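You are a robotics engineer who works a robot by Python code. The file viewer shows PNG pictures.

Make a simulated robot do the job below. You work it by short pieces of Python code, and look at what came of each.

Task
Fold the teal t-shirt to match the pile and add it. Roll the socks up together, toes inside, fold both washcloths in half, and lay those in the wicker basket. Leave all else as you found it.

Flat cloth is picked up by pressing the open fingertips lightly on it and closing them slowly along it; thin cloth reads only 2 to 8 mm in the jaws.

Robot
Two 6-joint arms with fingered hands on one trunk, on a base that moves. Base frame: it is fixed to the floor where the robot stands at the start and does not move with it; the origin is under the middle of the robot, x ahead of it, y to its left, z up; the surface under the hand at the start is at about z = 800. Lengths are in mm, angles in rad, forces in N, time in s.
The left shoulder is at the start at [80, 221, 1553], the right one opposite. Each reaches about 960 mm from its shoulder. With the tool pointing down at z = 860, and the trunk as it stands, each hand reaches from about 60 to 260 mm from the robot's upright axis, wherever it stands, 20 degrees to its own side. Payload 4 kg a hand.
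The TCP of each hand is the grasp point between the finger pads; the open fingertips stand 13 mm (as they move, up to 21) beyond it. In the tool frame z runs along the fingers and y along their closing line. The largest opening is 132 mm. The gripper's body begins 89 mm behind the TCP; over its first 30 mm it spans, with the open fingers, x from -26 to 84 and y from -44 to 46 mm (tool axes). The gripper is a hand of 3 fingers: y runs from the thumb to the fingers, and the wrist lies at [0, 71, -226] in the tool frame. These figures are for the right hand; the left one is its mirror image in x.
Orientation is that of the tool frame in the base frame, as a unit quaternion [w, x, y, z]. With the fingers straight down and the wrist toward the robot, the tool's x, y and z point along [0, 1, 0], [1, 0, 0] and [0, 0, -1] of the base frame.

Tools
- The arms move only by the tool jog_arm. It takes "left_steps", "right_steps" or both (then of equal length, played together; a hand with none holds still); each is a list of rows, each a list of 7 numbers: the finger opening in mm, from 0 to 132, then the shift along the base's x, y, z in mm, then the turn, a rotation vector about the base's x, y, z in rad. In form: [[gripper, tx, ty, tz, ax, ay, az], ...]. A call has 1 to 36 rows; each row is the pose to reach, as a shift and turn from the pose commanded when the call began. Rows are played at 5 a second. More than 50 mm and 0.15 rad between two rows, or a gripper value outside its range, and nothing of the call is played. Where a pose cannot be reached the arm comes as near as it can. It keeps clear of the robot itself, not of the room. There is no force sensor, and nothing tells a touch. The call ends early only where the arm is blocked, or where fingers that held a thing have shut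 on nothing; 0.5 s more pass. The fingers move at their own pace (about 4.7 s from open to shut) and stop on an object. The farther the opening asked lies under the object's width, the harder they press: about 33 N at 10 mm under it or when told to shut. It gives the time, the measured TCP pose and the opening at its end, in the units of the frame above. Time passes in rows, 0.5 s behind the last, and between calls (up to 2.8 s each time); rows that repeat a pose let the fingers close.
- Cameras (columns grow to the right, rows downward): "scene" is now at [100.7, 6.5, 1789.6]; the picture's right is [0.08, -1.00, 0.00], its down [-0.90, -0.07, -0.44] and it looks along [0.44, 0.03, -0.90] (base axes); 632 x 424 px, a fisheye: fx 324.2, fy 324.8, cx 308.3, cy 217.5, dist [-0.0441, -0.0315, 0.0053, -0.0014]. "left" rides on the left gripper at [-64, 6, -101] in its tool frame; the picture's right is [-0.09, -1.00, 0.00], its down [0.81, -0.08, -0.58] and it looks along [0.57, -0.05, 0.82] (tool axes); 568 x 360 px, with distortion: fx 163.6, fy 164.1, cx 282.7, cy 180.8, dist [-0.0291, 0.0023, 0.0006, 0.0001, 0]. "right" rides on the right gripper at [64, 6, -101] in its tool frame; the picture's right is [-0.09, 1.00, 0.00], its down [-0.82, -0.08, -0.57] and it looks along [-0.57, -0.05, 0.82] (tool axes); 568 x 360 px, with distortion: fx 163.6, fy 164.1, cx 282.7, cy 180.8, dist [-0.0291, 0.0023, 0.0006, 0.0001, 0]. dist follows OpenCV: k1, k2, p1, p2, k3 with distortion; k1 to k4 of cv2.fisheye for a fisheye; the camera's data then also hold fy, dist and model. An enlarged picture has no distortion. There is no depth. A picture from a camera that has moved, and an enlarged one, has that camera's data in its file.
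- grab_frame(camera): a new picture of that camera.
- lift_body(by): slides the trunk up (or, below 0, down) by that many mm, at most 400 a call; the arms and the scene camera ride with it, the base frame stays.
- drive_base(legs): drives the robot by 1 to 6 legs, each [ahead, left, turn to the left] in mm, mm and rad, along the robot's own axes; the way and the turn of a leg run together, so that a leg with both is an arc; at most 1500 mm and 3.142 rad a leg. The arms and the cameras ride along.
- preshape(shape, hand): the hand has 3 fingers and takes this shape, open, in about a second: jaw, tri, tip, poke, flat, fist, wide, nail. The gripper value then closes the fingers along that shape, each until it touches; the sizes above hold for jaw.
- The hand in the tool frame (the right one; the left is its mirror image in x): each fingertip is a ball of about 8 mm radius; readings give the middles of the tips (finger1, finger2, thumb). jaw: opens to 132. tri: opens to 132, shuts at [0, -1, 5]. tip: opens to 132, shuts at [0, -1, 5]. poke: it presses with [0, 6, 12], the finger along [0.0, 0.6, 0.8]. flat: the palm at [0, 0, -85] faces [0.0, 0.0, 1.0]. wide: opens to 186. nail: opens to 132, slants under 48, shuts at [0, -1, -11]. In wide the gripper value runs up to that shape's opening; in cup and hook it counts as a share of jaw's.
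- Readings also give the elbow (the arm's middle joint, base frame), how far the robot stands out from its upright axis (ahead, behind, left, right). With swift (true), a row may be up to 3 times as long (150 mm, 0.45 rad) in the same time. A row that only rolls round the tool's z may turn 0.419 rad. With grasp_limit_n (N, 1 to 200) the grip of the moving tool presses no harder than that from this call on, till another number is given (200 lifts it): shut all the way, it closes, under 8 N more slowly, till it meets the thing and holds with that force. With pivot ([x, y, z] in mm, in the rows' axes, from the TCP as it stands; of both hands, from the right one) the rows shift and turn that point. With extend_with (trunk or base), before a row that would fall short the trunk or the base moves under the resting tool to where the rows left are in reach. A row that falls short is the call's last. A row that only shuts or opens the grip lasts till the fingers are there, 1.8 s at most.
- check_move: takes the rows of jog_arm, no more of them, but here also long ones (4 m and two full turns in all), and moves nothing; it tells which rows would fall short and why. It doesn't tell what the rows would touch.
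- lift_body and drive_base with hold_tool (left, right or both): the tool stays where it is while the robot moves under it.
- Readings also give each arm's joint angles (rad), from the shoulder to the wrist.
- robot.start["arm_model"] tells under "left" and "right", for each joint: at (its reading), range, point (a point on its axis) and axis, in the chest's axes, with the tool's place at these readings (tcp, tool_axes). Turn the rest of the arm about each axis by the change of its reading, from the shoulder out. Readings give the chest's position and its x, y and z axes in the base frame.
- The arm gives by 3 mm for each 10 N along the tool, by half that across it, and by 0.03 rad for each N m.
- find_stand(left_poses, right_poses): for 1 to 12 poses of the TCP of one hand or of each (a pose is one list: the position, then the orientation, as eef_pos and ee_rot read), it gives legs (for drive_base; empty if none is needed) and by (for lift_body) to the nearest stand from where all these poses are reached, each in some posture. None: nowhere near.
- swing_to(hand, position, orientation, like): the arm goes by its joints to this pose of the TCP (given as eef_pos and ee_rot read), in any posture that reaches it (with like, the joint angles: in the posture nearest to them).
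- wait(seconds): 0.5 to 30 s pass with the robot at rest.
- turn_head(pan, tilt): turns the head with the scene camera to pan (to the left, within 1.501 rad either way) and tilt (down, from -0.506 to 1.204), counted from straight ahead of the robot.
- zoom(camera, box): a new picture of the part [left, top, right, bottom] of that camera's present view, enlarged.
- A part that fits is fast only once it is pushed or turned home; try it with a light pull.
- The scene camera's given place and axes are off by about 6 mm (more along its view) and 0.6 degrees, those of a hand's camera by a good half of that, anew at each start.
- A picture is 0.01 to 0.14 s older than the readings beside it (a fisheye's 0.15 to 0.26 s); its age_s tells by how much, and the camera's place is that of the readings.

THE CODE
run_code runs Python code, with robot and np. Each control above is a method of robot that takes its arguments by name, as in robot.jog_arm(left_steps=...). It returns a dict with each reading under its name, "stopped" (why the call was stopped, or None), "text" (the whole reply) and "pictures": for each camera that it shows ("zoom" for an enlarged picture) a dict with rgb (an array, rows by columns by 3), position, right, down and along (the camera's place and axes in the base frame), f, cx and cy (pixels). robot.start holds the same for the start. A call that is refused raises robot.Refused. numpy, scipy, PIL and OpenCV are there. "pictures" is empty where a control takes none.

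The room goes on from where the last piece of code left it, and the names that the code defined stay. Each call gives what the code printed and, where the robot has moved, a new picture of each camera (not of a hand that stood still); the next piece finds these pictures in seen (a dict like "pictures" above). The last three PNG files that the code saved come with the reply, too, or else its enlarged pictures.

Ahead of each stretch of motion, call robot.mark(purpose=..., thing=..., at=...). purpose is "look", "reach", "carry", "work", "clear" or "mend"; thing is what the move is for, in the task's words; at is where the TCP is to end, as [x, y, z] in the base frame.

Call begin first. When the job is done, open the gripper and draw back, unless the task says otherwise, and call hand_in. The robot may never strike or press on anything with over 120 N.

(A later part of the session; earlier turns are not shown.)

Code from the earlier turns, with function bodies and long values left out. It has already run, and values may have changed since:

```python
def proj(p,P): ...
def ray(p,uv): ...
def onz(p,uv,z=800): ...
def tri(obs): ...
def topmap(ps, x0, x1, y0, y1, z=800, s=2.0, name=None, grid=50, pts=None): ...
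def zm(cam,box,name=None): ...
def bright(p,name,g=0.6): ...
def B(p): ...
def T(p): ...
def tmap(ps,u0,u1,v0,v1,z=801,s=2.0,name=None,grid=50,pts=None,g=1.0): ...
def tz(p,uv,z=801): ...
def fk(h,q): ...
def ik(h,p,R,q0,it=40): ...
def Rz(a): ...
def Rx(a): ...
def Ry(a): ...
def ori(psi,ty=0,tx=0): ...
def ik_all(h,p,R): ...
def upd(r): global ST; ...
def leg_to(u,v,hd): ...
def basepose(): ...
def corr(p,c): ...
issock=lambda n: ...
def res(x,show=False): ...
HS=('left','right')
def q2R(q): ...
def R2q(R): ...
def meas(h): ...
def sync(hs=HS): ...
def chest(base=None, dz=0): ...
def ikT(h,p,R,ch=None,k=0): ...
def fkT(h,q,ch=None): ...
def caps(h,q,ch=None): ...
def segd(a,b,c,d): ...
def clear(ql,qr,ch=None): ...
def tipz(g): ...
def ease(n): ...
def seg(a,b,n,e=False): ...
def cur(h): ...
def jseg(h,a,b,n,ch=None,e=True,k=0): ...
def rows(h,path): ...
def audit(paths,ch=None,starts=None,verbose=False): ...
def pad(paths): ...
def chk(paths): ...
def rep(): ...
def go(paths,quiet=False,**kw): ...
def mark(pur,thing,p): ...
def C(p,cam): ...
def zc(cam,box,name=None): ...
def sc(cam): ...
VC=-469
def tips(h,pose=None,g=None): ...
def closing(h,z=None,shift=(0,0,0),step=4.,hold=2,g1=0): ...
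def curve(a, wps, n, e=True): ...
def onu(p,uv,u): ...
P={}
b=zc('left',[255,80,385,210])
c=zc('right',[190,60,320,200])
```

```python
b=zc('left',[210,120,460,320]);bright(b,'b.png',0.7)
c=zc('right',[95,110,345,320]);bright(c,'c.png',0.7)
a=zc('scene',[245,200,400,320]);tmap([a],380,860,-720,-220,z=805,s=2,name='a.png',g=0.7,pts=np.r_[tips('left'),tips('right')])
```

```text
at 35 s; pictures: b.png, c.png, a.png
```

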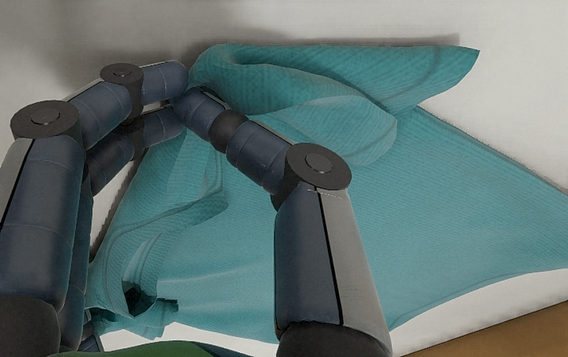

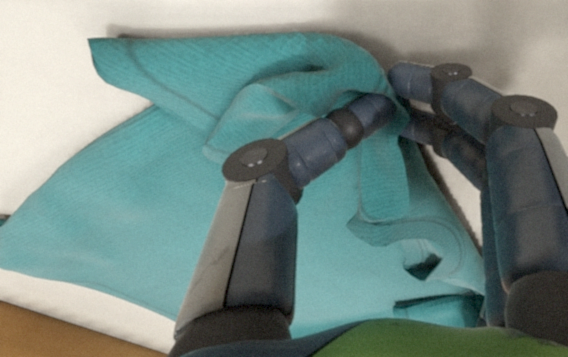

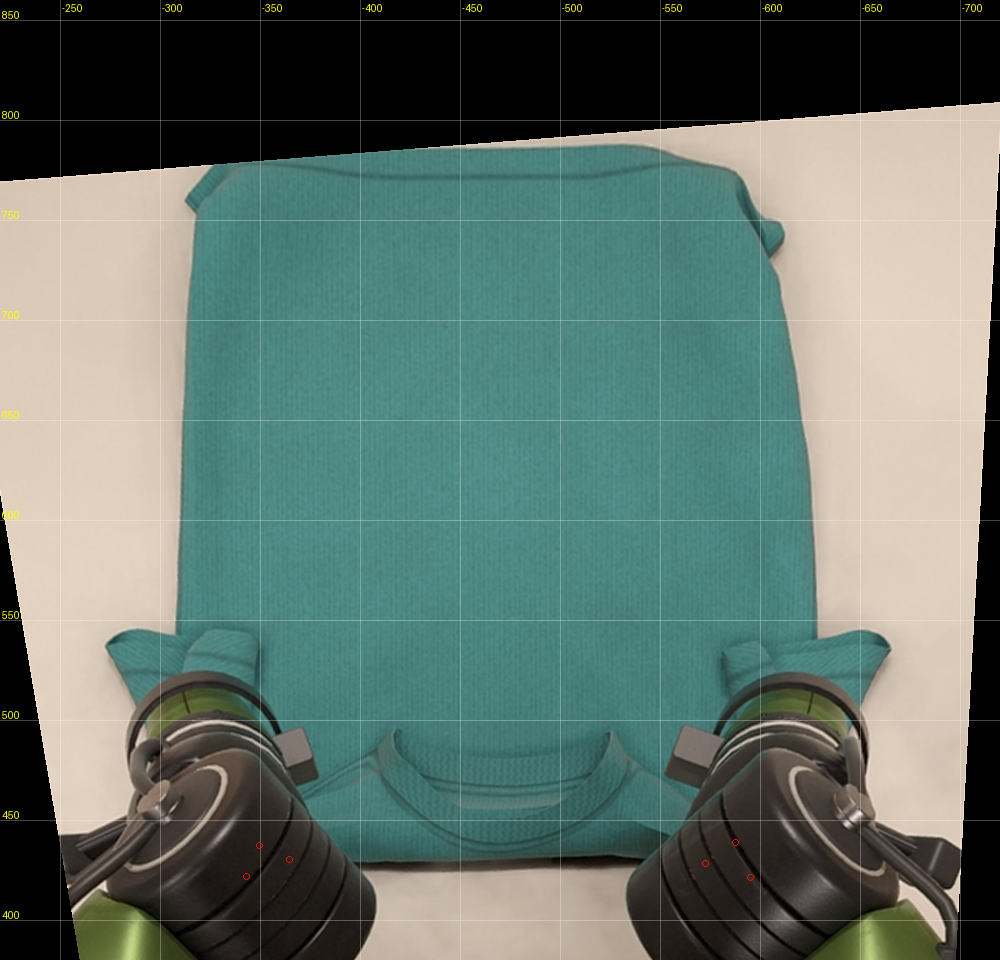

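```python
P={}
for h in HS:
    a=cur(h);P[h]=seg(a,(a[0]+[6,0,6],a[1],60),10)+[(a[0]+[6,0,6],a[1],60)]
mark('clear','teal t-shirt',[438,VC-118,828])
go(P)
b=zc('left',[210,120,460,320]);bright(b,'b.png',0.7)
c=zc('right',[95,110,345,320]);bright(c,'c.png',0.7)
a=zc('scene',[245,170,400,320]);tmap([a],340,840,-720,-220,z=805,s=2,name='a.png',g=0.7,pts=np.r_[tips('left'),tips('right')])
```

```text
["left joints allow a turn about the tool's z of: [0.698, -1.047]", "right joints allow a turn about the tool's z of: [1.222, -0.524]"]
left pos [ 438.5 -351.7  827.4] err [ 0.5 -0.7 -0.6] rot err [ 0.    -0.003  0.   ] gap 59.4 [[-12.1, 37.4, 4.9], [11.2, 38.1, 5.0], [-0.2, -39.3, 4.7]]
right pos [ 439.2 -586.6  827.4] err [ 1.2  0.4 -0.6] rot err [-0.    -0.    -0.003] gap 59.0 [[11.9, 37.8, 4.9], [-11.7, 38.8, 4.5], [0.1, -38.8, 3.4]]
t 39.6 chest z 1447.4 base [ 1.30262e+02 -4.61325e+02 -5.00000e-03]
at 40 s; pictures: scene, right, left, b.png, c.png, a.png
```

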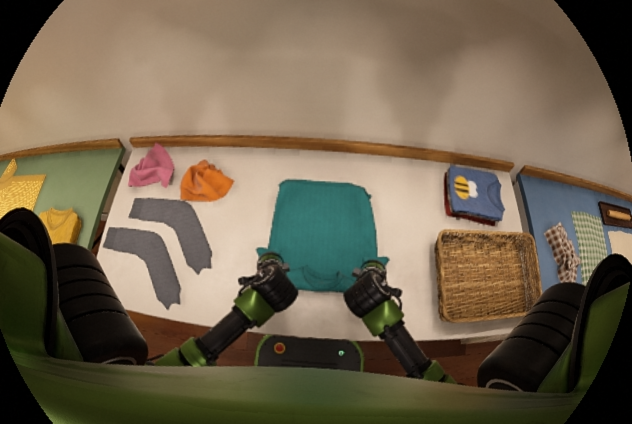

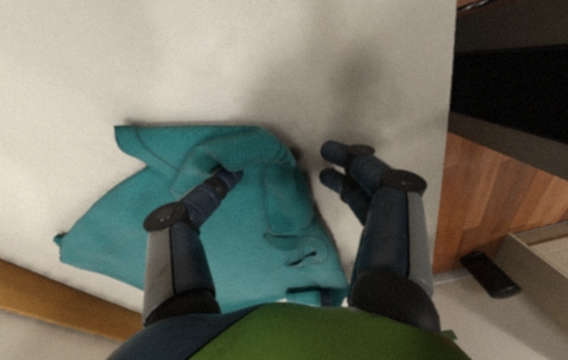

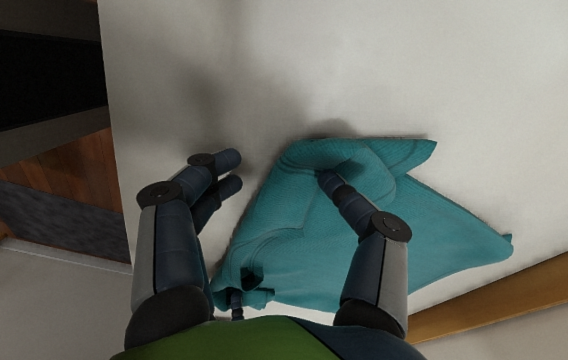

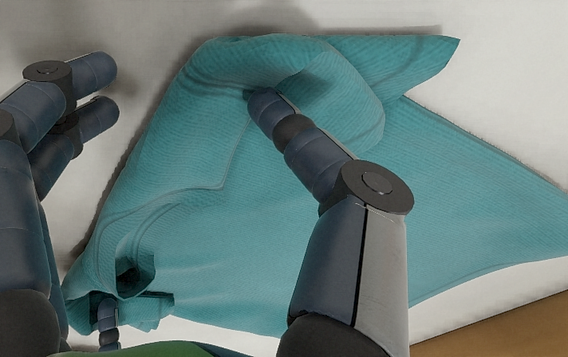

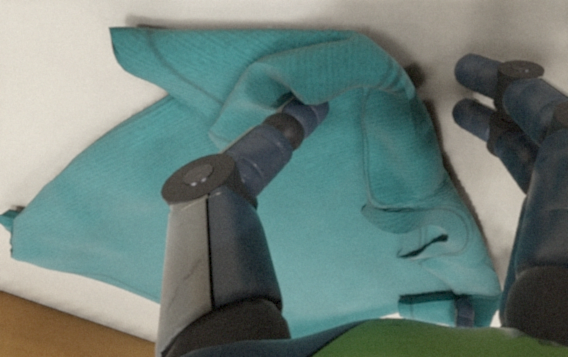

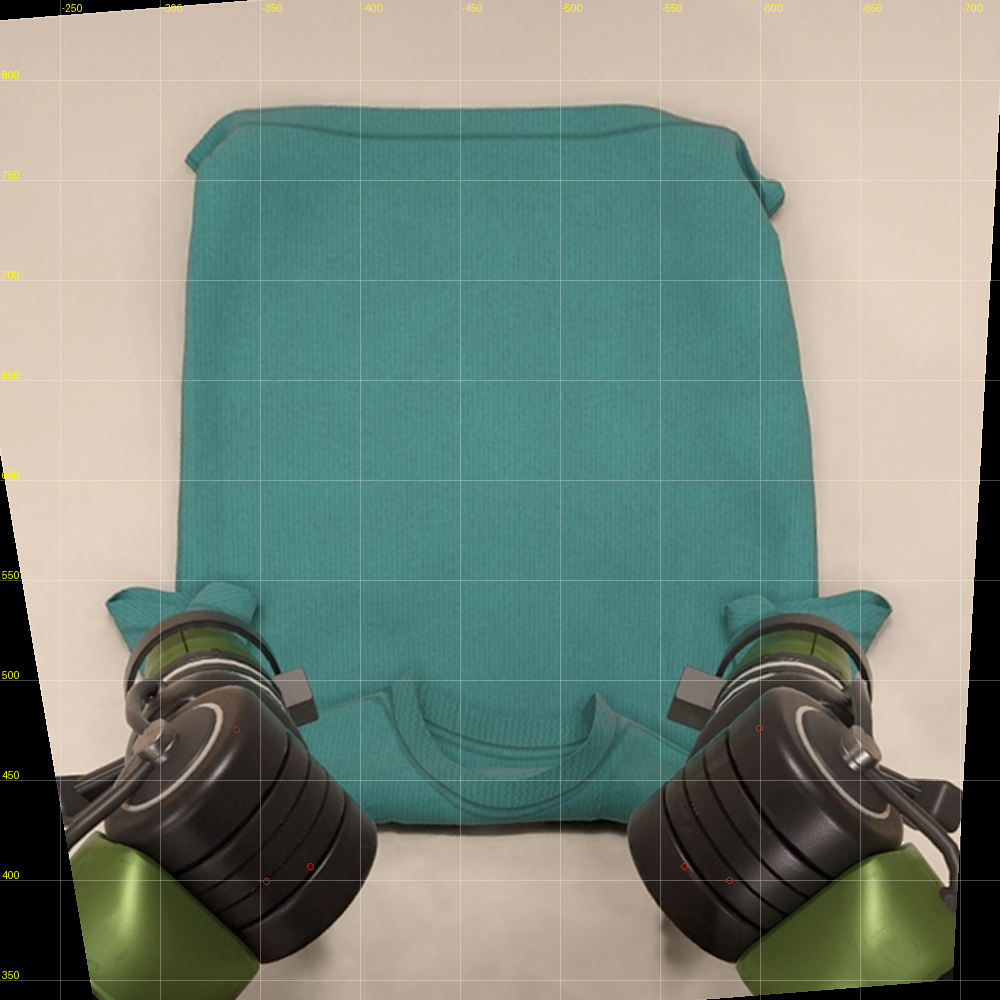

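```python
Lc=sc('left');Rc=sc('right')
tmap([Lc],380,580,-460,-240,z=806,s=3.2,name='a.png',g=0.6,grid=20,pts=tips('left'))
tmap([Rc],380,580,-700,-480,z=806,s=3.2,name='b.png',g=0.6,grid=20,pts=tips('right'))
print(tips('left').round(0),tips('right').round(0))
```

```text
[[ 399. -353.  822.]
 [ 407. -375.  822.]
 [ 475. -338.  823.]] [[ 400. -585.  823.]
 [ 407. -562.  823.]
 [ 476. -600.  824.]]
at 40 s; pictures: a.png, b.png
```

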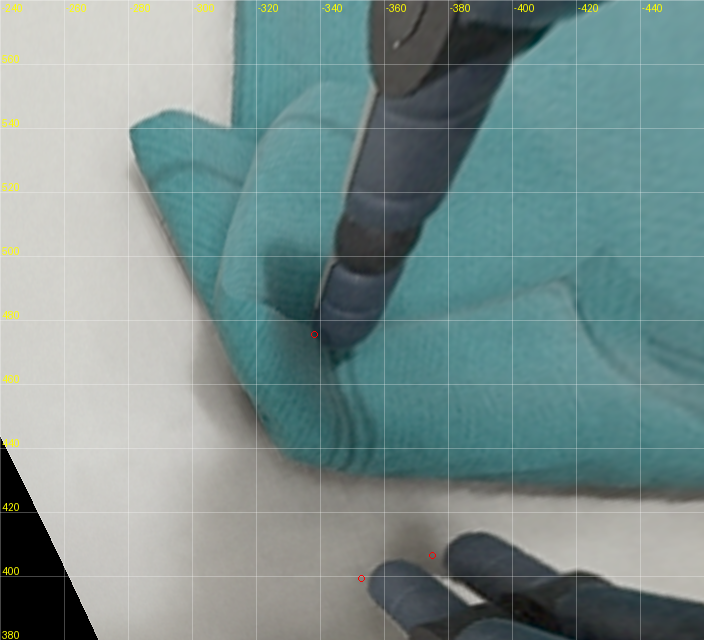

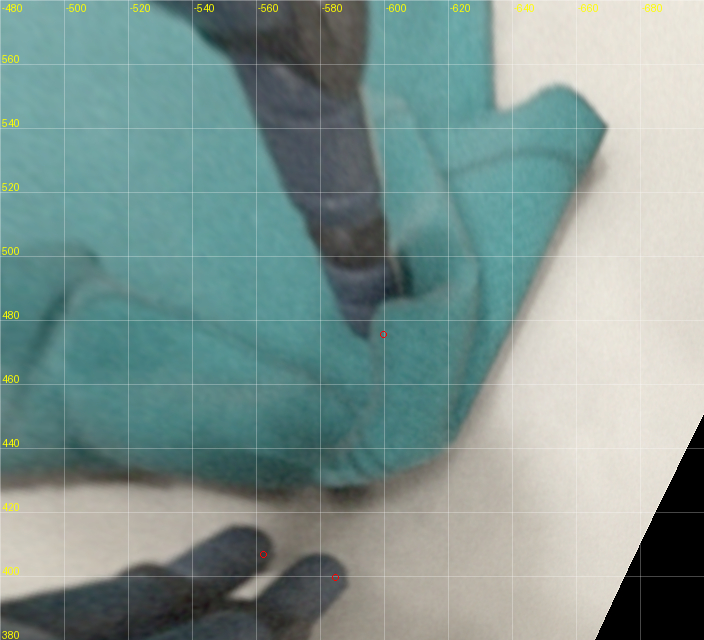

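```python
def thumb_l(g): return np.array([0,-g/2-8.7,4.])
def fing_l(g): return np.array([0,g/2+7.8,5.])
def at_thumb(p,R,g): return (np.array(p,float)-R@thumb_l(g),R,g)
def at_fing(p,R,g): return (np.array(p,float)-R@fing_l(g),R,g)
P={}
for h,sg in(('left',1),('right',-1)):
    a=cur(h);R=Ry(10)@a[1];R2_=Ry(18)@a[1]
    u0=486 if h=='left' else 478
    W=[at_thumb((u0,VC+sg*122,812.5),R,60),at_thumb((452,VC+sg*124,812.5),R,60),at_thumb((410,VC+sg*132,828),R2_,60),at_thumb((372,VC+sg*140,826),R2_,60)]
    P[h]=seg(a,W[0],3,True)+curve(W[0],W[1:],12)
    print(R[:,2],[np.round(tips(h,(x[0],x[1]),60)[:,2]).tolist() for x in P[h][::3]])
audit(P);chk(P)
```

```text
[-0.17499584 -0.00145945 -0.98456809] [[823.0, 823.0, 821.0], [823.0, 825.0, 813.0], [823.0, 825.0, 812.0], [846.0, 848.0, 827.0], [847.0, 850.0, 828.0]]
[-1.78049020e-01 -3.41695256e-05 -9.84021618e-01] [[824.0, 823.0, 821.0], [825.0, 823.0, 813.0], [827.0, 825.0, 813.0], [849.0, 847.0, 828.0], [850.0, 847.0, 827.0]]
left n 15 step 14 mm 0.073 rad, dq 0.08, margin 0.44, |j6|min 1.25 bad []
right n 15 step 13 mm 0.073 rad, dq 0.07, margin 0.42, |j6|min 1.22 bad []
arm clearance 56 at 2
every row is in reach
left fingertips at the last pose, as now bent (base frame): [[384.0, -247.0, 848.0], [398.0, -266.0, 846.0], [450.0, -212.0, 825.0]]
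right fingertips at the last pose, as now bent (base frame): [[454.0, -486.0, 848.0], [455.0, -463.0, 846.0], [528.0, -480.0, 825.0]]
at 40 s; pictures: scene
```

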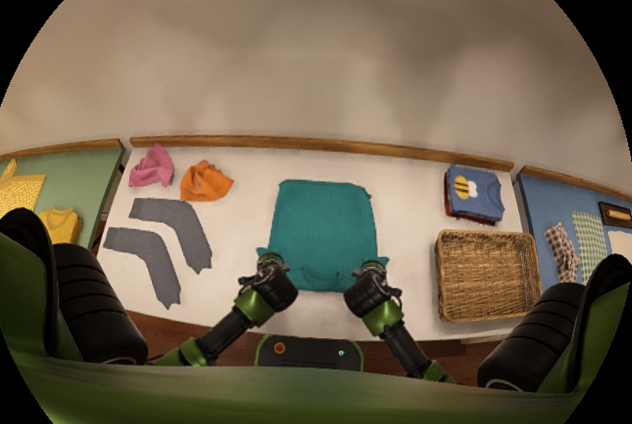

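```python
mark('work','teal t-shirt',[335,VC-128,838])
go({h:P[h][:10] for h in HS})
b=zc('left',[210,120,460,320]);bright(b,'b.png',0.7)
c=zc('right',[95,110,345,320]);bright(c,'c.png',0.7)
a=zc('scene',[235,170,410,345]);tmap([a],300,840,-720,-220,z=805,s=1.6,name='a.png',g=0.7,pts=np.r_[tips('left'),tips('right')])
```

```text
["left joints allow a turn about the tool's z of: [0.698, -0.698]", "right joints allow a turn about the tool's z of: [0.873, -0.524]"]
left pos [ 384.3 -352.2  840.6] err [ 0.6 -0.5 -0.9] rot err [-0.001 -0.003  0.001] gap 60.1 [[-12.1, 37.4, 4.9], [11.2, 38.1, 5.0], [-0.2, -39.3, 4.7]]
right pos [ 381.6 -586.1  842.6] err [ 0.7  0.9 -0. ] rot err [-0.002 -0.004 -0.   ] gap 59.4 [[11.9, 37.8, 4.9], [-11.7, 38.8, 4.5], [0.1, -38.8, 3.4]]
t 42.0 chest z 1447.4 base [ 1.30166e+02 -4.61297e+02 -5.00000e-03]
at 42 s; pictures: scene, right, left, b.png, c.png, a.png
```

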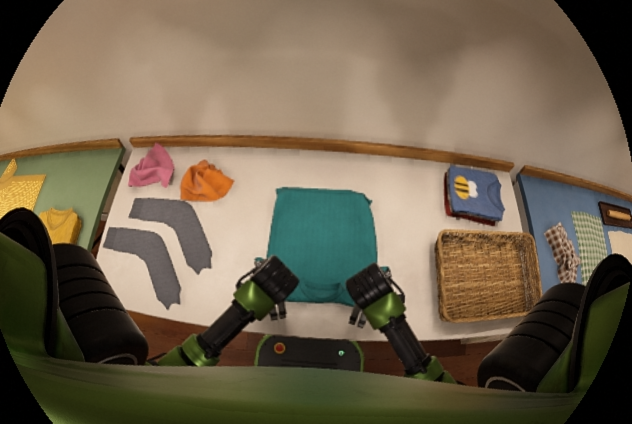

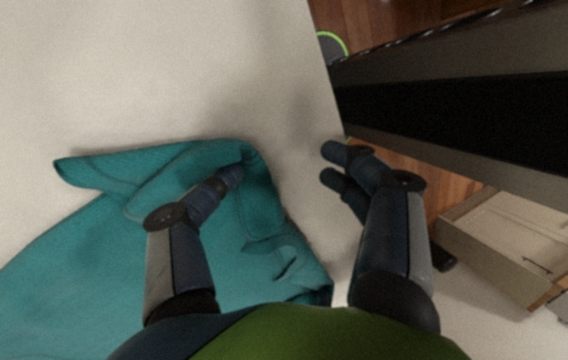

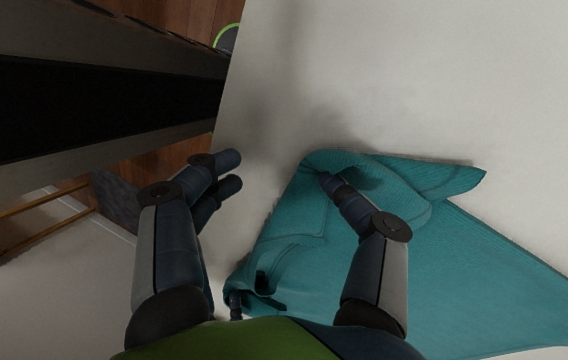

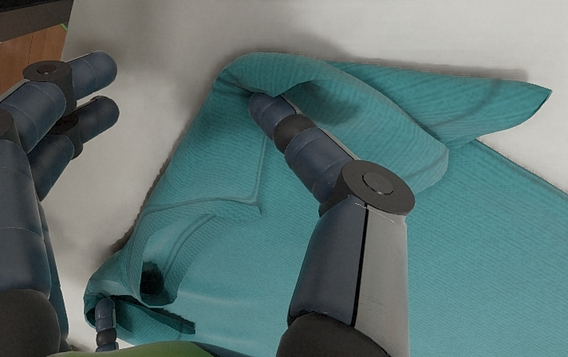

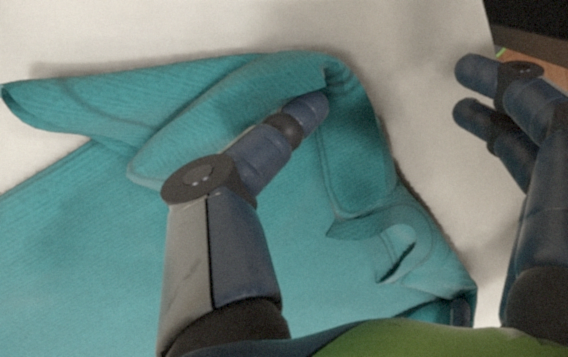

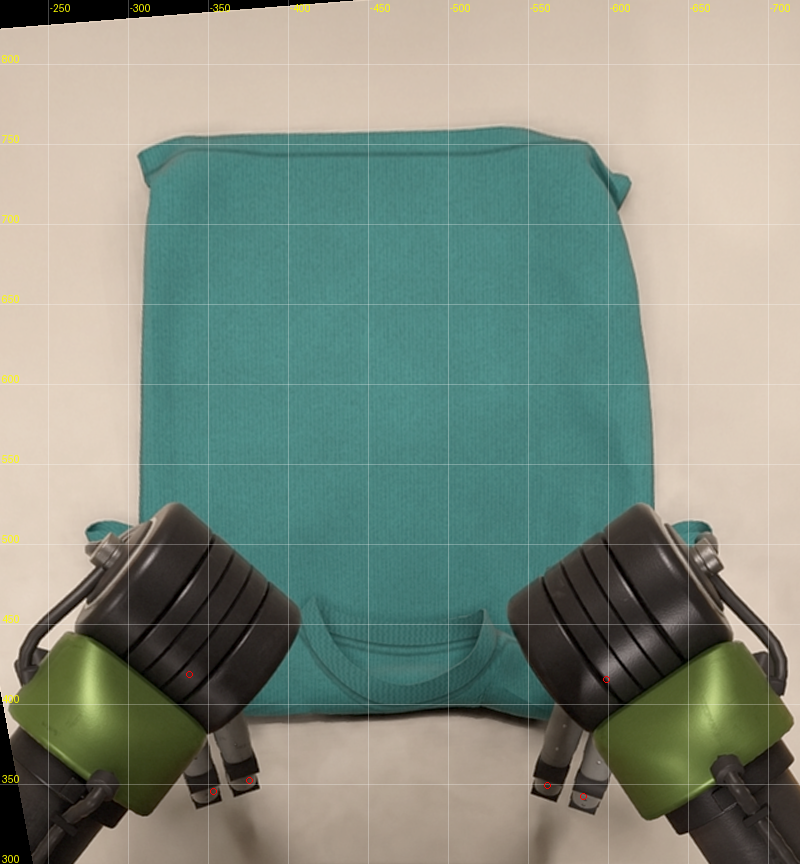

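```python
b=zc('left',[235,165,375,320]);bright(b,'b.png',0.55)
c=zc('right',[195,160,345,315]);bright(c,'c.png',0.55)
a=zc('scene',[285,262,360,320]);bright(a,'a.png',0.6)
```

```text
at 42 s; pictures: b.png, c.png, a.png
```

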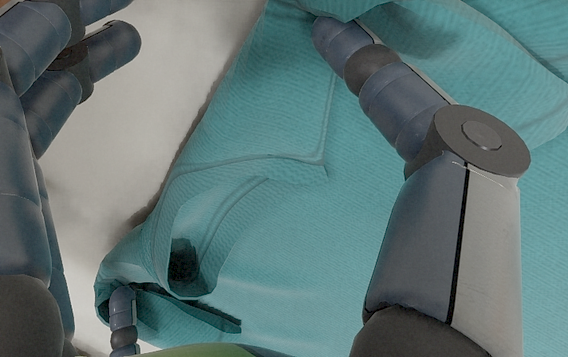

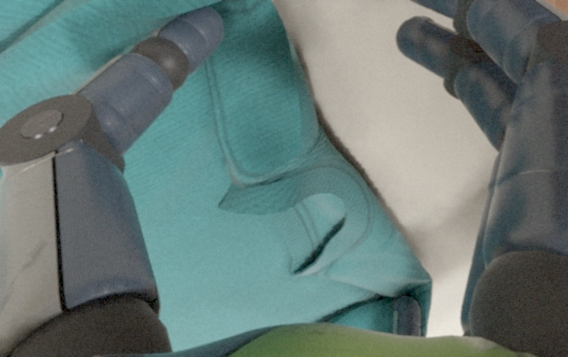

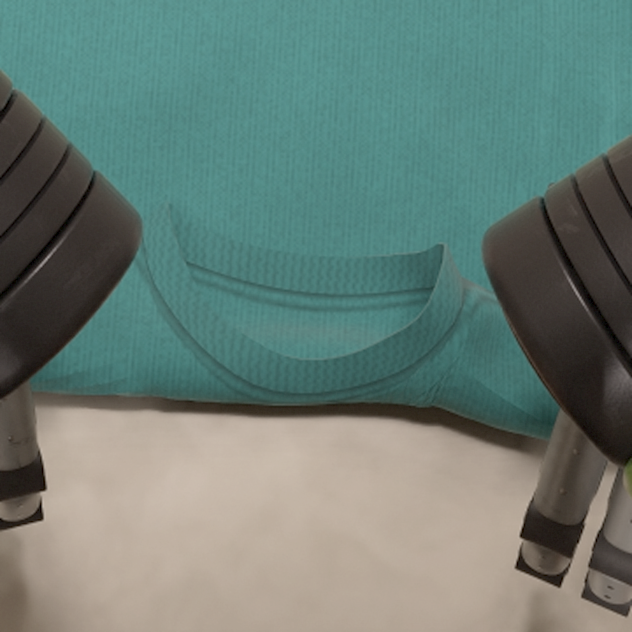

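```python
for n,o in dict(L=[(b,(327,177)),(a,(168,203))],L2=[(c,(290,273)),(a,(168,203))],R=[(c,(219,205)),(a,(443,244))],R2=[(b,(198,297)),(a,(443,244))],Ls=[(b,(322,160)),(a,(143,240))],Rs=[(c,(236,186)),(a,(465,285))]).items():
    X,e=tri(o);print(n,T(X).round(1),np.round(e,1))
print(tz(b,[(322,160),(329,110),(335,70)],805).round(0),tz(c,[(236,186),(218,120),(207,60)],808).round(0))
```

```text
L [ 463.8 -417.8  806.5] [2.1 2.1]
L2 [ 468.9 -417.3  800.7] [1.3 1.3]
R [ 456.2 -521.3  820.8] [1.6 1.6]
R2 [ 446.8 -519.9  836.5] [3.5 3.5]
Ls [ 451.8 -408.8  807.8] [1.2 1.2]
Rs [ 441.5 -529.7  824.4] [2.4 2.4]
[[ 454. -411.  805.]
 [ 440. -383.  805.]
 [ 431. -364.  805.]] [[ 452. -514.  808.]
 [ 437. -554.  808.]
 [ 424. -582.  808.]]
at 42 s; pictures: none, as the robot has not moved
```

```python
def unroll_pose(h,g,ut=478,vt=46,zt=808.,dzf=1.2,al=17,psi=172):
    sg=1 if h=='left' else -1
    R0_=Rx(-sg*al)@ori(-sg*psi)
    def fo(R):
        F=[R@(fing_l(g)+[s*12,0,0]) for s in(1,-1)];return min(F,key=lambda f:f[2])
    bs=np.linspace(-5,25,601);k=np.argmin([abs(fo(Ry(b_)@R0_)[2]-(Ry(b_)@R0_@thumb_l(g))[2]-dzf) for b_ in bs])
    R=Ry(bs[k])@R0_;w=at_thumb((ut,VC+sg*vt,zt),R,g)
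    return w,w[0]+fo(R),bs[k]
P={}
for h,sg in(('left',1),('right',-1)):
    a=cur(h);w,f,be=unroll_pose(h,14,vt=48);print(h,w[0].round(),f.round(1),be,[ (unroll_pose(h,g,vt=48)[1].round(0).tolist()) for g in(60,125)])
    W=[at_thumb((452,VC+sg*116,838),a[1],50),(w[0]+[0,sg*12,36],w[1],22),(w[0]+[0,0,22],w[1],14)]
    P[h]=curve(a,W,10)+seg(W[-1],w,4,True)
audit(P);chk(P)
P2={h:[unroll_pose(h,g,vt=48)[0] for g in range(18,128,8)] for h in HS}
audit(P2,starts={h:P[h][-1] for h in HS})
```

```text
left [ 463. -422.  815.] [ 446.  -414.   809.2] 7.850000000000001 [[401.0, -420.0, 809.0], [336.0, -429.0, 809.0]]
right [ 463. -516.  815.] [ 446.  -524.   809.2] 7.850000000000001 [[401.0, -518.0, 809.0], [336.0, -509.0, 809.0]]
left n 14 step 15 mm 0.082 rad, dq 0.08, margin 0.50, |j6|min 1.00 bad []
right n 14 step 16 mm 0.084 rad, dq 0.08, margin 0.49, |j6|min 0.99 bad []
arm clearance 45 at 9
every row is in reach
left fingertips at the last pose, as now bent (base frame): [[524.0, -282.0, 813.0], [534.0, -303.0, 819.0], [598.0, -261.0, 803.0]]
right fingertips at the last pose, as now bent (base frame): [[553.0, -381.0, 812.0], [550.0, -358.0, 819.0], [627.0, -359.0, 803.0]]
left n 14 step 4 mm 0.029 rad, dq 0.04, margin 0.57, |j6|min 0.90 bad []
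right n 14 step 4 mm 0.029 rad, dq 0.04, margin 0.56, |j6|min 0.86 bad []
arm clearance 31 at 13
at 42 s; pictures: scene
```

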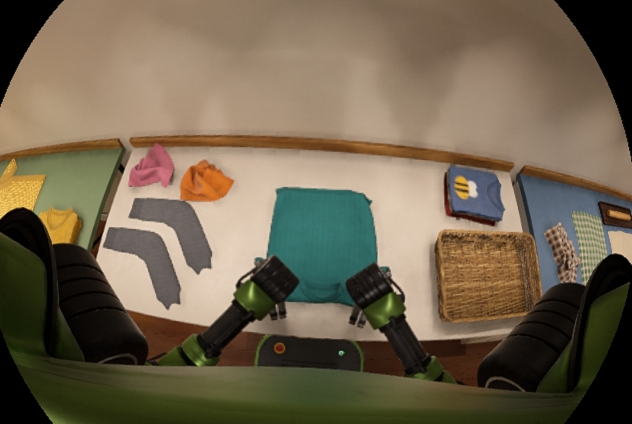

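```python
P={}
for h,sg in(('left',1),('right',-1)):
    a=cur(h);w,f,be=unroll_pose(h,14,ut=480,vt=49,psi=179)
    W=[at_thumb((452,VC+sg*116,838),a[1],50),(w[0]+[-4,sg*12,38],w[1],22),(w[0]+[-4,0,22],w[1],14)]
    P[h]=curve(a,W,10)+seg(W[-1],w,4,True)
audit(P)
mark('mend','teal t-shirt',P['right'][-1][0])
go(P)
b=zc('left',[200,110,380,290]);bright(b,'b.png',0.6)
c=zc('right',[190,110,370,290]);bright(c,'c.png',0.6)
a=zc('scene',[235,170,410,345]);tmap([a],300,840,-720,-220,z=805,s=1.6,name='a.png',g=0.7,pts=np.r_[tips('left'),tips('right')])
print(tips('left').round(1),tips('right').round(1))
```

```text
left n 14 step 17 mm 0.091 rad, dq 0.09, margin 0.46, |j6|min 0.98 bad []
right n 14 step 17 mm 0.093 rad, dq 0.09, margin 0.40, |j6|min 0.97 bad []
arm clearance 49 at 2
["left joints allow a turn about the tool's z of: [0.175, -1.571]", "right joints allow a turn about the tool's z of: [1.571, -0.175]"]
left pos [ 466.6 -419.9  817.5] err [ 1.4 -0.8  2.9] rot err [-0.002 -0.002  0.001] gap 13.7 [[-12.1, 16.6, 5.0], [11.8, 14.4, 5.2], [-0.2, -14.2, 3.0]]
right pos [ 466.4 -518.   817.3] err [1.2 0.9 2.7] rot err [ 0.002 -0.005 -0.007] gap 14.8 [[11.8, 15.3, 5.2], [-11.7, 15.3, 4.9], [-0.4, -13.7, 3.2]]
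t 45.9 chest z 1447.7 base [ 1.30166e+02 -4.61297e+02 -5.00000e-03]
[[ 448.6 -410.1  812.3]
 [ 452.4 -432.9  818.6]
 [ 480.1 -420.3  812.1]] [[ 449.6 -527.4  811.7]
 [ 451.4 -505.1  818.8]
 [ 479.4 -517.   812. ]]
at 46 s; pictures: scene, right, left, b.png, c.png, a.png
```

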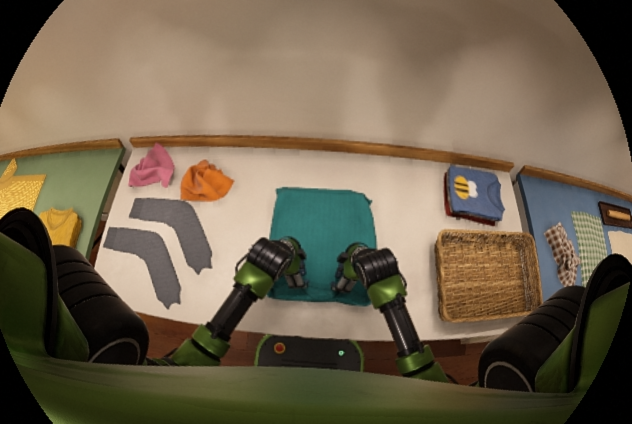

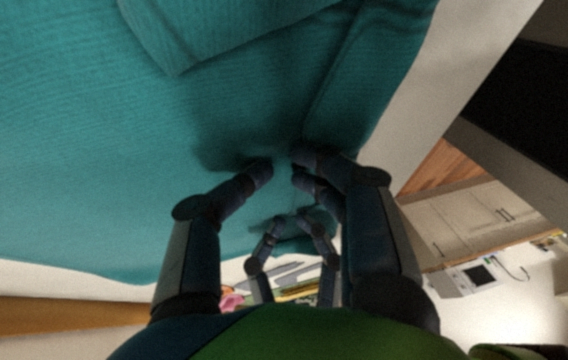

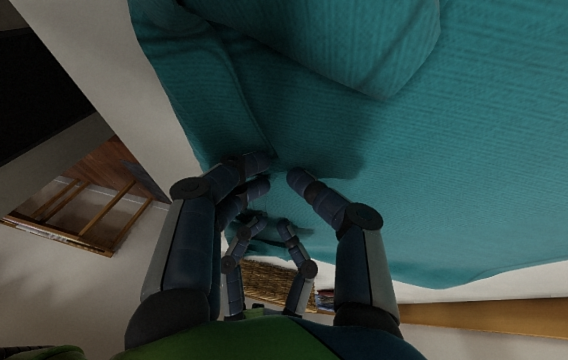

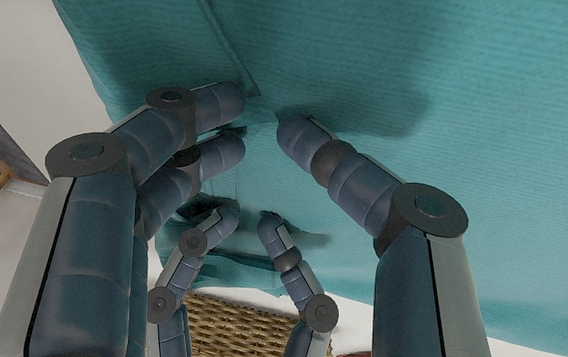

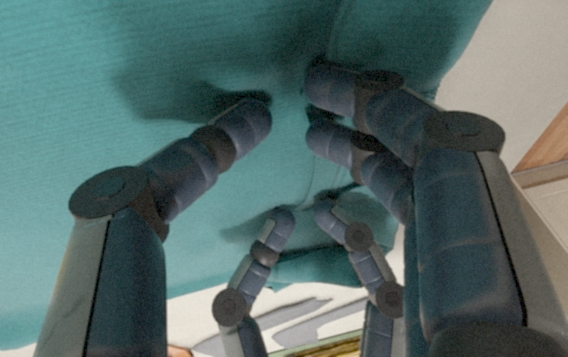

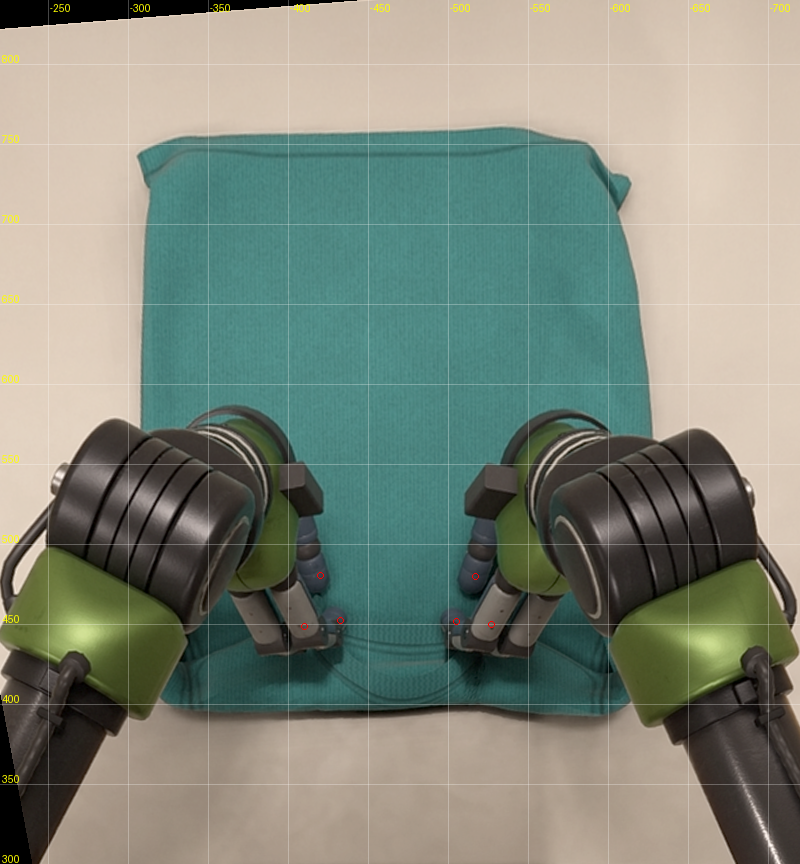

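```python
P={h:[unroll_pose(h,g,ut=480,vt=49,psi=179,zt=807,dzf=2.3)[0] for g in range(14,66,5)] for h in HS}
for h in HS:P[h].append(P[h][-1])
mark('mend','teal t-shirt',P['right'][-1][0])
go(P)
def look(u0=300,u1=840,v0=-720,v1=-220,s=1.6,z=805,name='a.png',box=None):
    S=sc('scene');c_=proj(S,B([[u,v,z] for u in(u0,(u0+u1)/2,u1) for v in(v0,(v0+v1)/2,v1)]))
    lo=c_.min(0);hi=c_.max(0);m=(lo+hi)/2;r_=(hi-lo).max()/2+3
    bx=[max(0,m[0]-r_),max(0,m[1]-r_),min(631,m[0]+r_),min(423,m[1]+r_)]
    a=zc('scene',[int(x) for x in bx]);tmap([S,a],u0,u1,v0,v1,z=z,s=s,name=name,g=0.7,pts=np.r_[tips('left'),tips('right')]);return a
b=zc('left',[160,90,400,290]);bright(b,'b.png',0.6)
c=zc('right',[170,90,410,290]);bright(c,'c.png',0.6)
a=look()
print(tips('left').round(1),tips('right').round(1))
```

```text
["left joints allow a turn about the tool's z of: [0.349, -1.745]", "right joints allow a turn about the tool's z of: [1.745, -0.175]"]
left pos [ 440.7 -420.3  816.1] err [ 0.9 -0.8  1.9] rot err [-0.002 -0.     0.004] gap 41.0 [[-12.2, 27.4, 3.3], [12.4, 21.4, 3.3], [-0.2, -24.1, 1.3]]
right pos [ 443.1 -517.7  818.4] err [3.3 0.8 4.2] rot err [ 0.005 -0.013 -0.003] gap 63.7 [[12.4, 39.5, 5.9], [-12.6, 40.5, 5.2], [-0.3, -40.7, 3.9]]
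t 48.9 chest z 1447.4 base [ 1.30358e+02 -4.61353e+02 -5.00000e-03]
[[ 412.6 -410.2  811.7]
 [ 419.7 -433.5  818.4]
 [ 464.6 -420.   812.8]] [[ 402.8 -527.   811.9]
 [ 402.8 -503.3  820. ]
 [ 483.4 -517.1  811.9]]
at 49 s; pictures: scene, right, left, b.png, c.png, a.png
```

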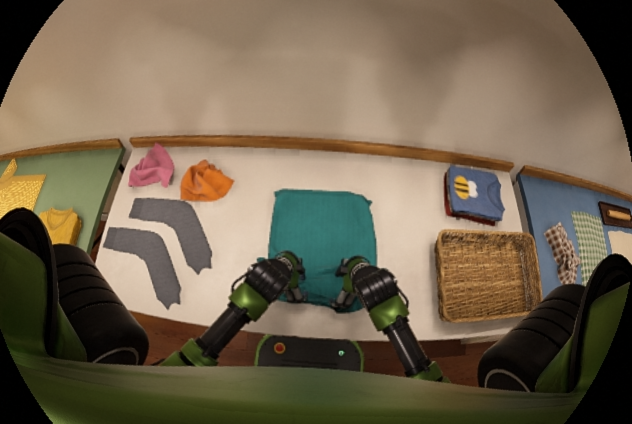

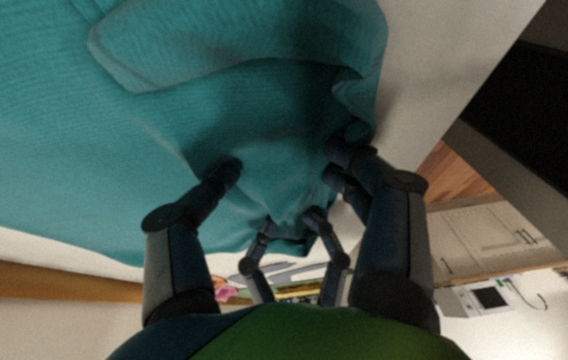

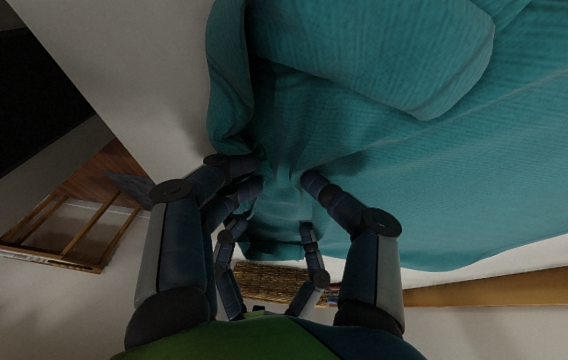

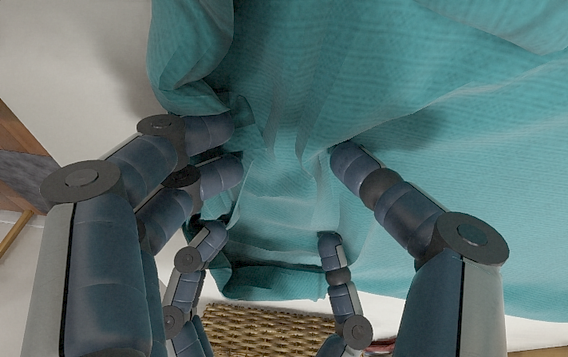

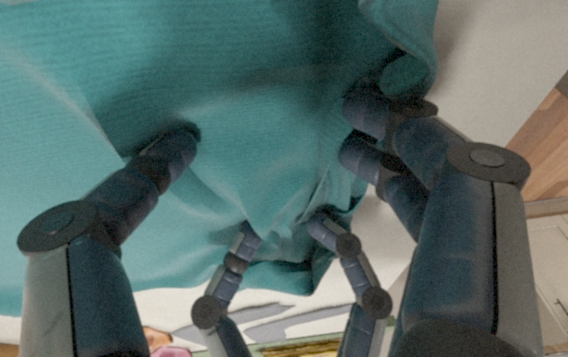

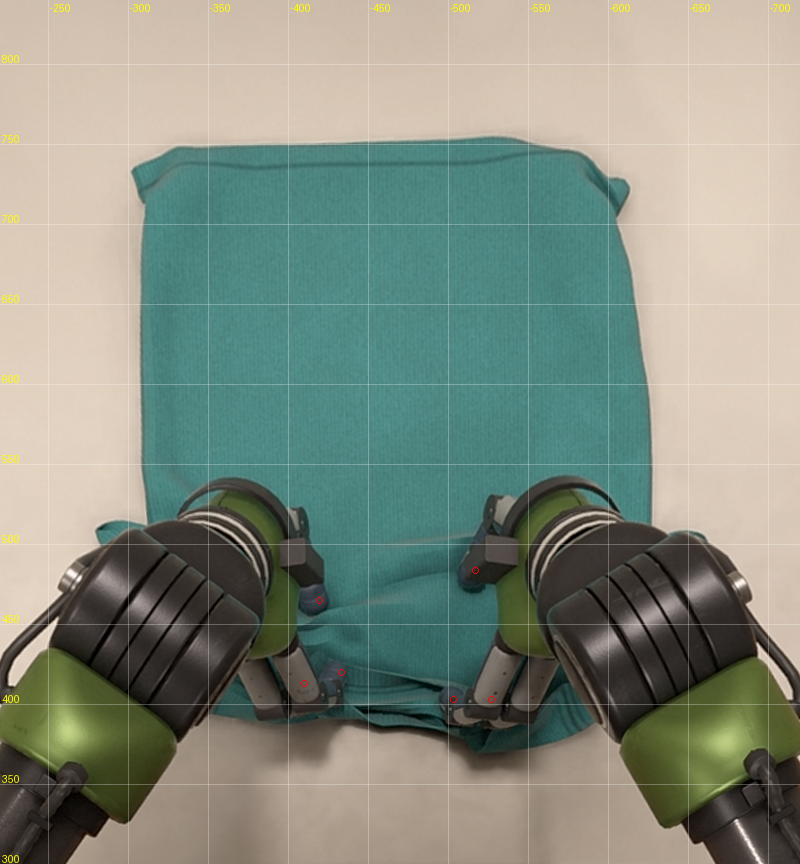

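```python
P={}
for h,sg in(('left',1),('right',-1)):
    a=cur(h);g=45
    R=Rx(-sg*8)@ori(-sg*168)
    P[h]=curve(a,[(a[0]+[0,0,22],a[1],g),(np.array([450,VC+sg*135,905.]),R,g)],8)
audit(P)
mark('mend','teal t-shirt',P['right'][-1][0])
go(P)
b=zc('left',[160,90,400,290]);bright(b,'b.png',0.6)
c=zc('right',[170,90,410,290]);bright(c,'c.png',0.6)
a=look(300,620,-680,-260,s=2.4)
```

```text
left n 8 step 23 mm 0.047 rad, dq 0.07, margin 0.28, |j6|min 0.89 bad []
right n 8 step 23 mm 0.047 rad, dq 0.06, margin 0.28, |j6|min 0.87 bad []
arm clearance 49 at 0
STOPPED stopped in row 4 (right hand): the held thing left the tool; the commanded pose is now the measured one time: 50.3
left_eef_pos: [538.6, -271.8, 860.1]
left_ee_rot: [0.101, 0.816, -0.563, 0.081]
left_finger_gap: 44.6
left_shape: jaw
left_fingertips: [[-11.9, 30.5, 4.8], [11.9, 30.4, 4.5], [0.0, -31.4, 4.1]]
left_joint angles: [-0.614, -0.471, 0.0, 2.117, -0.269, -1.031, -2.288]
left_elbow: [143.0, -126.0, 1096.0]
right_eef_pos: [570.9, -382.2, 860.1]
right_ee_rot: [-0.053, 0.768, -0.627, -0.119]
right_finger_gap: 44.3
right_shape: jaw
right_fingertips: [[11.8, 30.3, 5.1], [-11.4, 30.1, 5.1], [0.0, -31.0, 3.8]]
right_joint angles: [-0.552, -0.497, 0.0, 2.131, -0.227, -0.998, -2.36]
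right_elbow: [296.0, -703.0, 1100.0]
left joints allow a turn about the tool's z of: [0.349, -1.396]
right joints allow a turn about the tool's z of: [1.396, -0.349]
trunk travel left (down, up): [-700.0, 140.0]
robot x, y, heading: [253.8, -406.6, 0.278]
stands out: [380.0, 290.0, 370.0, 370.0]
chest position: [256.8, -404.7, 1447.4]
chest axes: [[0.9611, 0.2763, -0.0004], [-0.2763, 0.9611, 0.0], [0.0004, 0.0001, 1.0]]
head pan, tilt: [0.079, 1.112]
stopped in row 4 (right hand): the held thing left the tool; the commanded pose is now the measured one
["left joints allow a turn about the tool's z of: [0.349, -1.396]", "right joints allow a turn about the tool's z of: [1.396, -0.349]", 'stopped in row 4 (right hand): the held thing left the tool; the commanded pose is now the measured one']
left pos [ 441.3 -411.4  860.1] err [0. 0. 0.] rot err [0. 0. 0.] gap 44.6 [[-11.9, 30.5, 4.8], [11.9, 30.4, 4.5], [0.0, -31.4, 4.1]]
right pos [ 441.5 -526.4  860.1] err [0. 0. 0.] rot err [0. 0. 0.] gap 44.3 [[11.8, 30.3, 5.1], [-11.4, 30.1, 5.1], [0.0, -31.0, 3.8]]
t 50.3 chest z 1447.4 base [ 1.30166e+02 -4.61297e+02 -5.00000e-03]
at 50 s; pictures: scene, right, left, b.png, c.png, a.png
```

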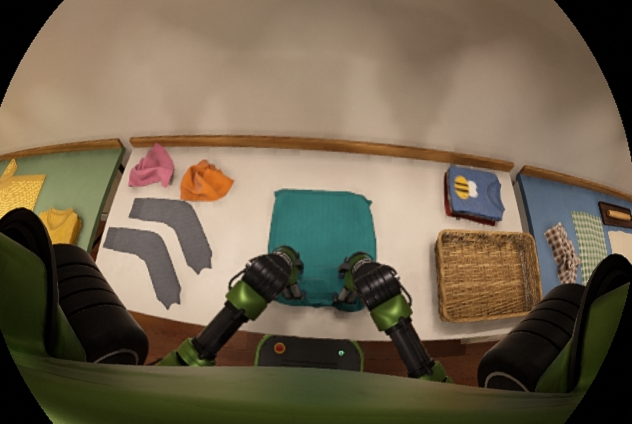

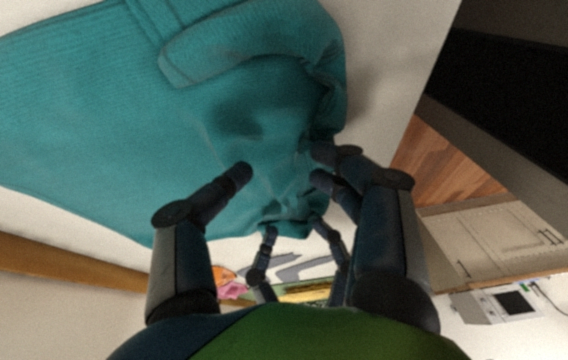

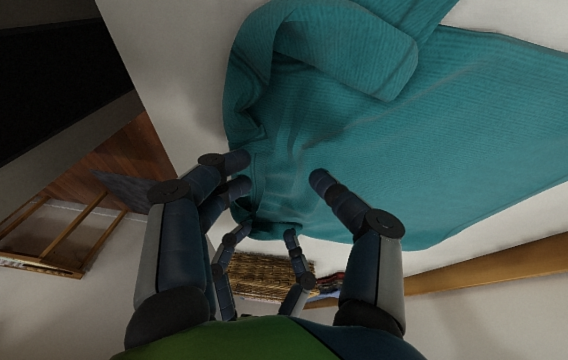

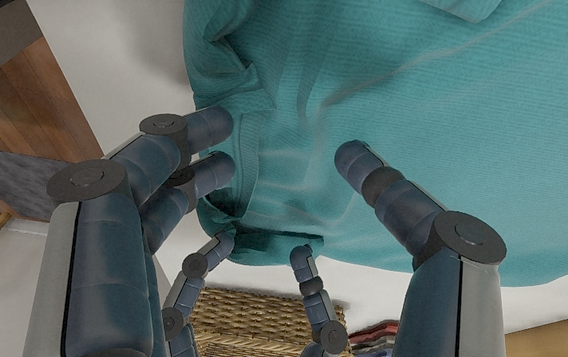

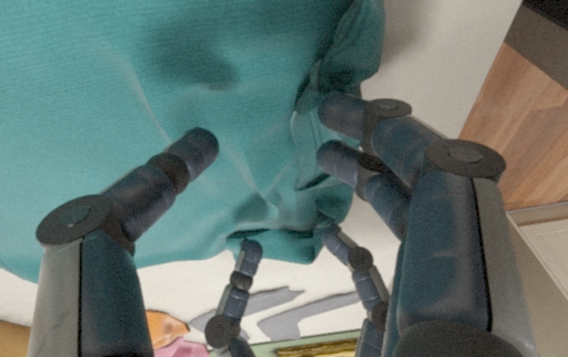

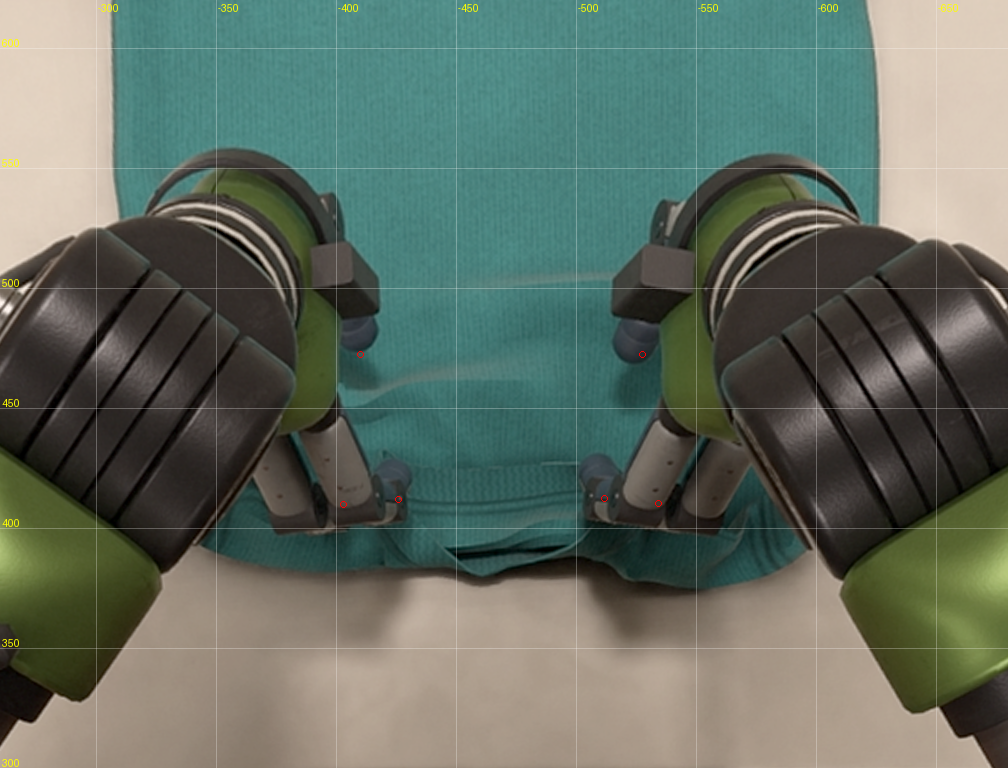

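```python
b=zc('left',[205,30,345,170]);bright(b,'b.png',0.5)
c=zc('right',[240,40,380,180]);bright(c,'c.png',0.5)
a=zc('scene',[275,270,365,325]);bright(a,'a.png',0.55)
```

```text
at 50 s; pictures: b.png, c.png, a.png
```

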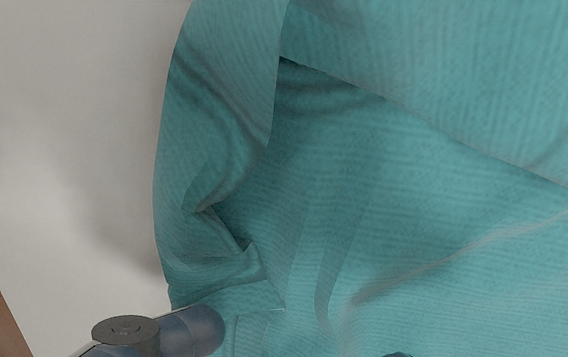

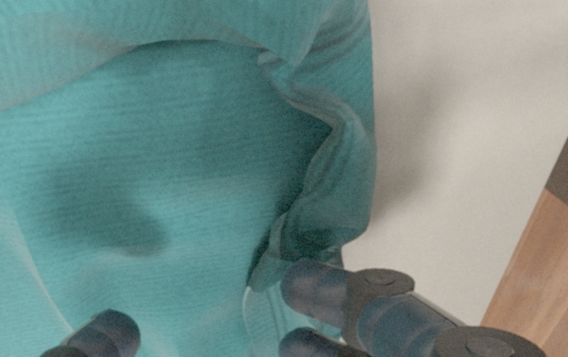

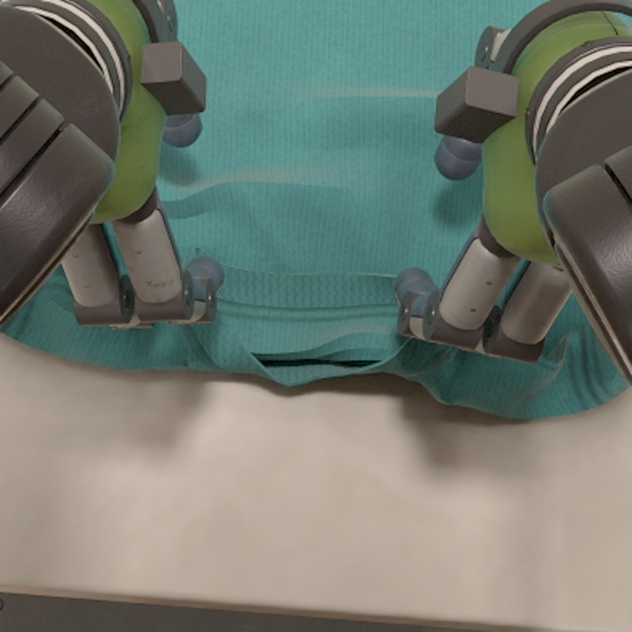

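```python
X,e=tri([(c,(340,125)),(a,(568,336))]);print(T(X).round(1),e)
for z in(808,816,824,832):
    print(z,'L',tz(b,[(200,212),(250,248),(268,145),(160,200)],z)[:,:2].round(0).tolist(),'R',tz(c,[(340,125),(275,235),(265,62),(374,160)],z)[:,:2].round(0).tolist(),'S',tz(a,[(568,336),(550,418),(120,365)],z)[:,:2].round(0).tolist())
print(T(b['position']).round(),T(c['position']).round())
b2=zc('left',[205,195,325,265]);bright(b2,'b.png',0.5)
c2=zc('right',[240,195,360,265]);bright(c2,'c.png',0.5)
```

```text
[ 400.5 -569.3  834.4] [2.4127912272009877, 2.4127912272009686]
808 L [[397.0, -394.0], [415.0, -404.0], [418.0, -368.0], [383.0, -393.0]] R [[390.0, -560.0], [412.0, -526.0], [412.0, -581.0], [378.0, -547.0]] S [[408.0, -571.0], [375.0, -565.0], [382.0, -394.0]]
816 L [[399.0, -390.0], [416.0, -399.0], [419.0, -366.0], [386.0, -388.0]] R [[393.0, -563.0], [414.0, -531.0], [414.0, -583.0], [381.0, -551.0]] S [[406.0, -570.0], [374.0, -563.0], [381.0, -394.0]]
824 L [[401.0, -385.0], [417.0, -394.0], [420.0, -363.0], [389.0, -384.0]] R [[395.0, -567.0], [415.0, -536.0], [415.0, -585.0], [385.0, -555.0]] S [[404.0, -569.0], [373.0, -562.0], [379.0, -395.0]]
832 L [[404.0, -381.0], [418.0, -389.0], [421.0, -360.0], [393.0, -380.0]] R [[398.0, -570.0], [416.0, -542.0], [416.0, -587.0], [388.0, -559.0]] S [[403.0, -568.0], [371.0, -561.0], [378.0, -395.0]]
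[ 435. -321.  941.] [ 434. -615.  942.]
at 50 s; pictures: b.png, c.png
```

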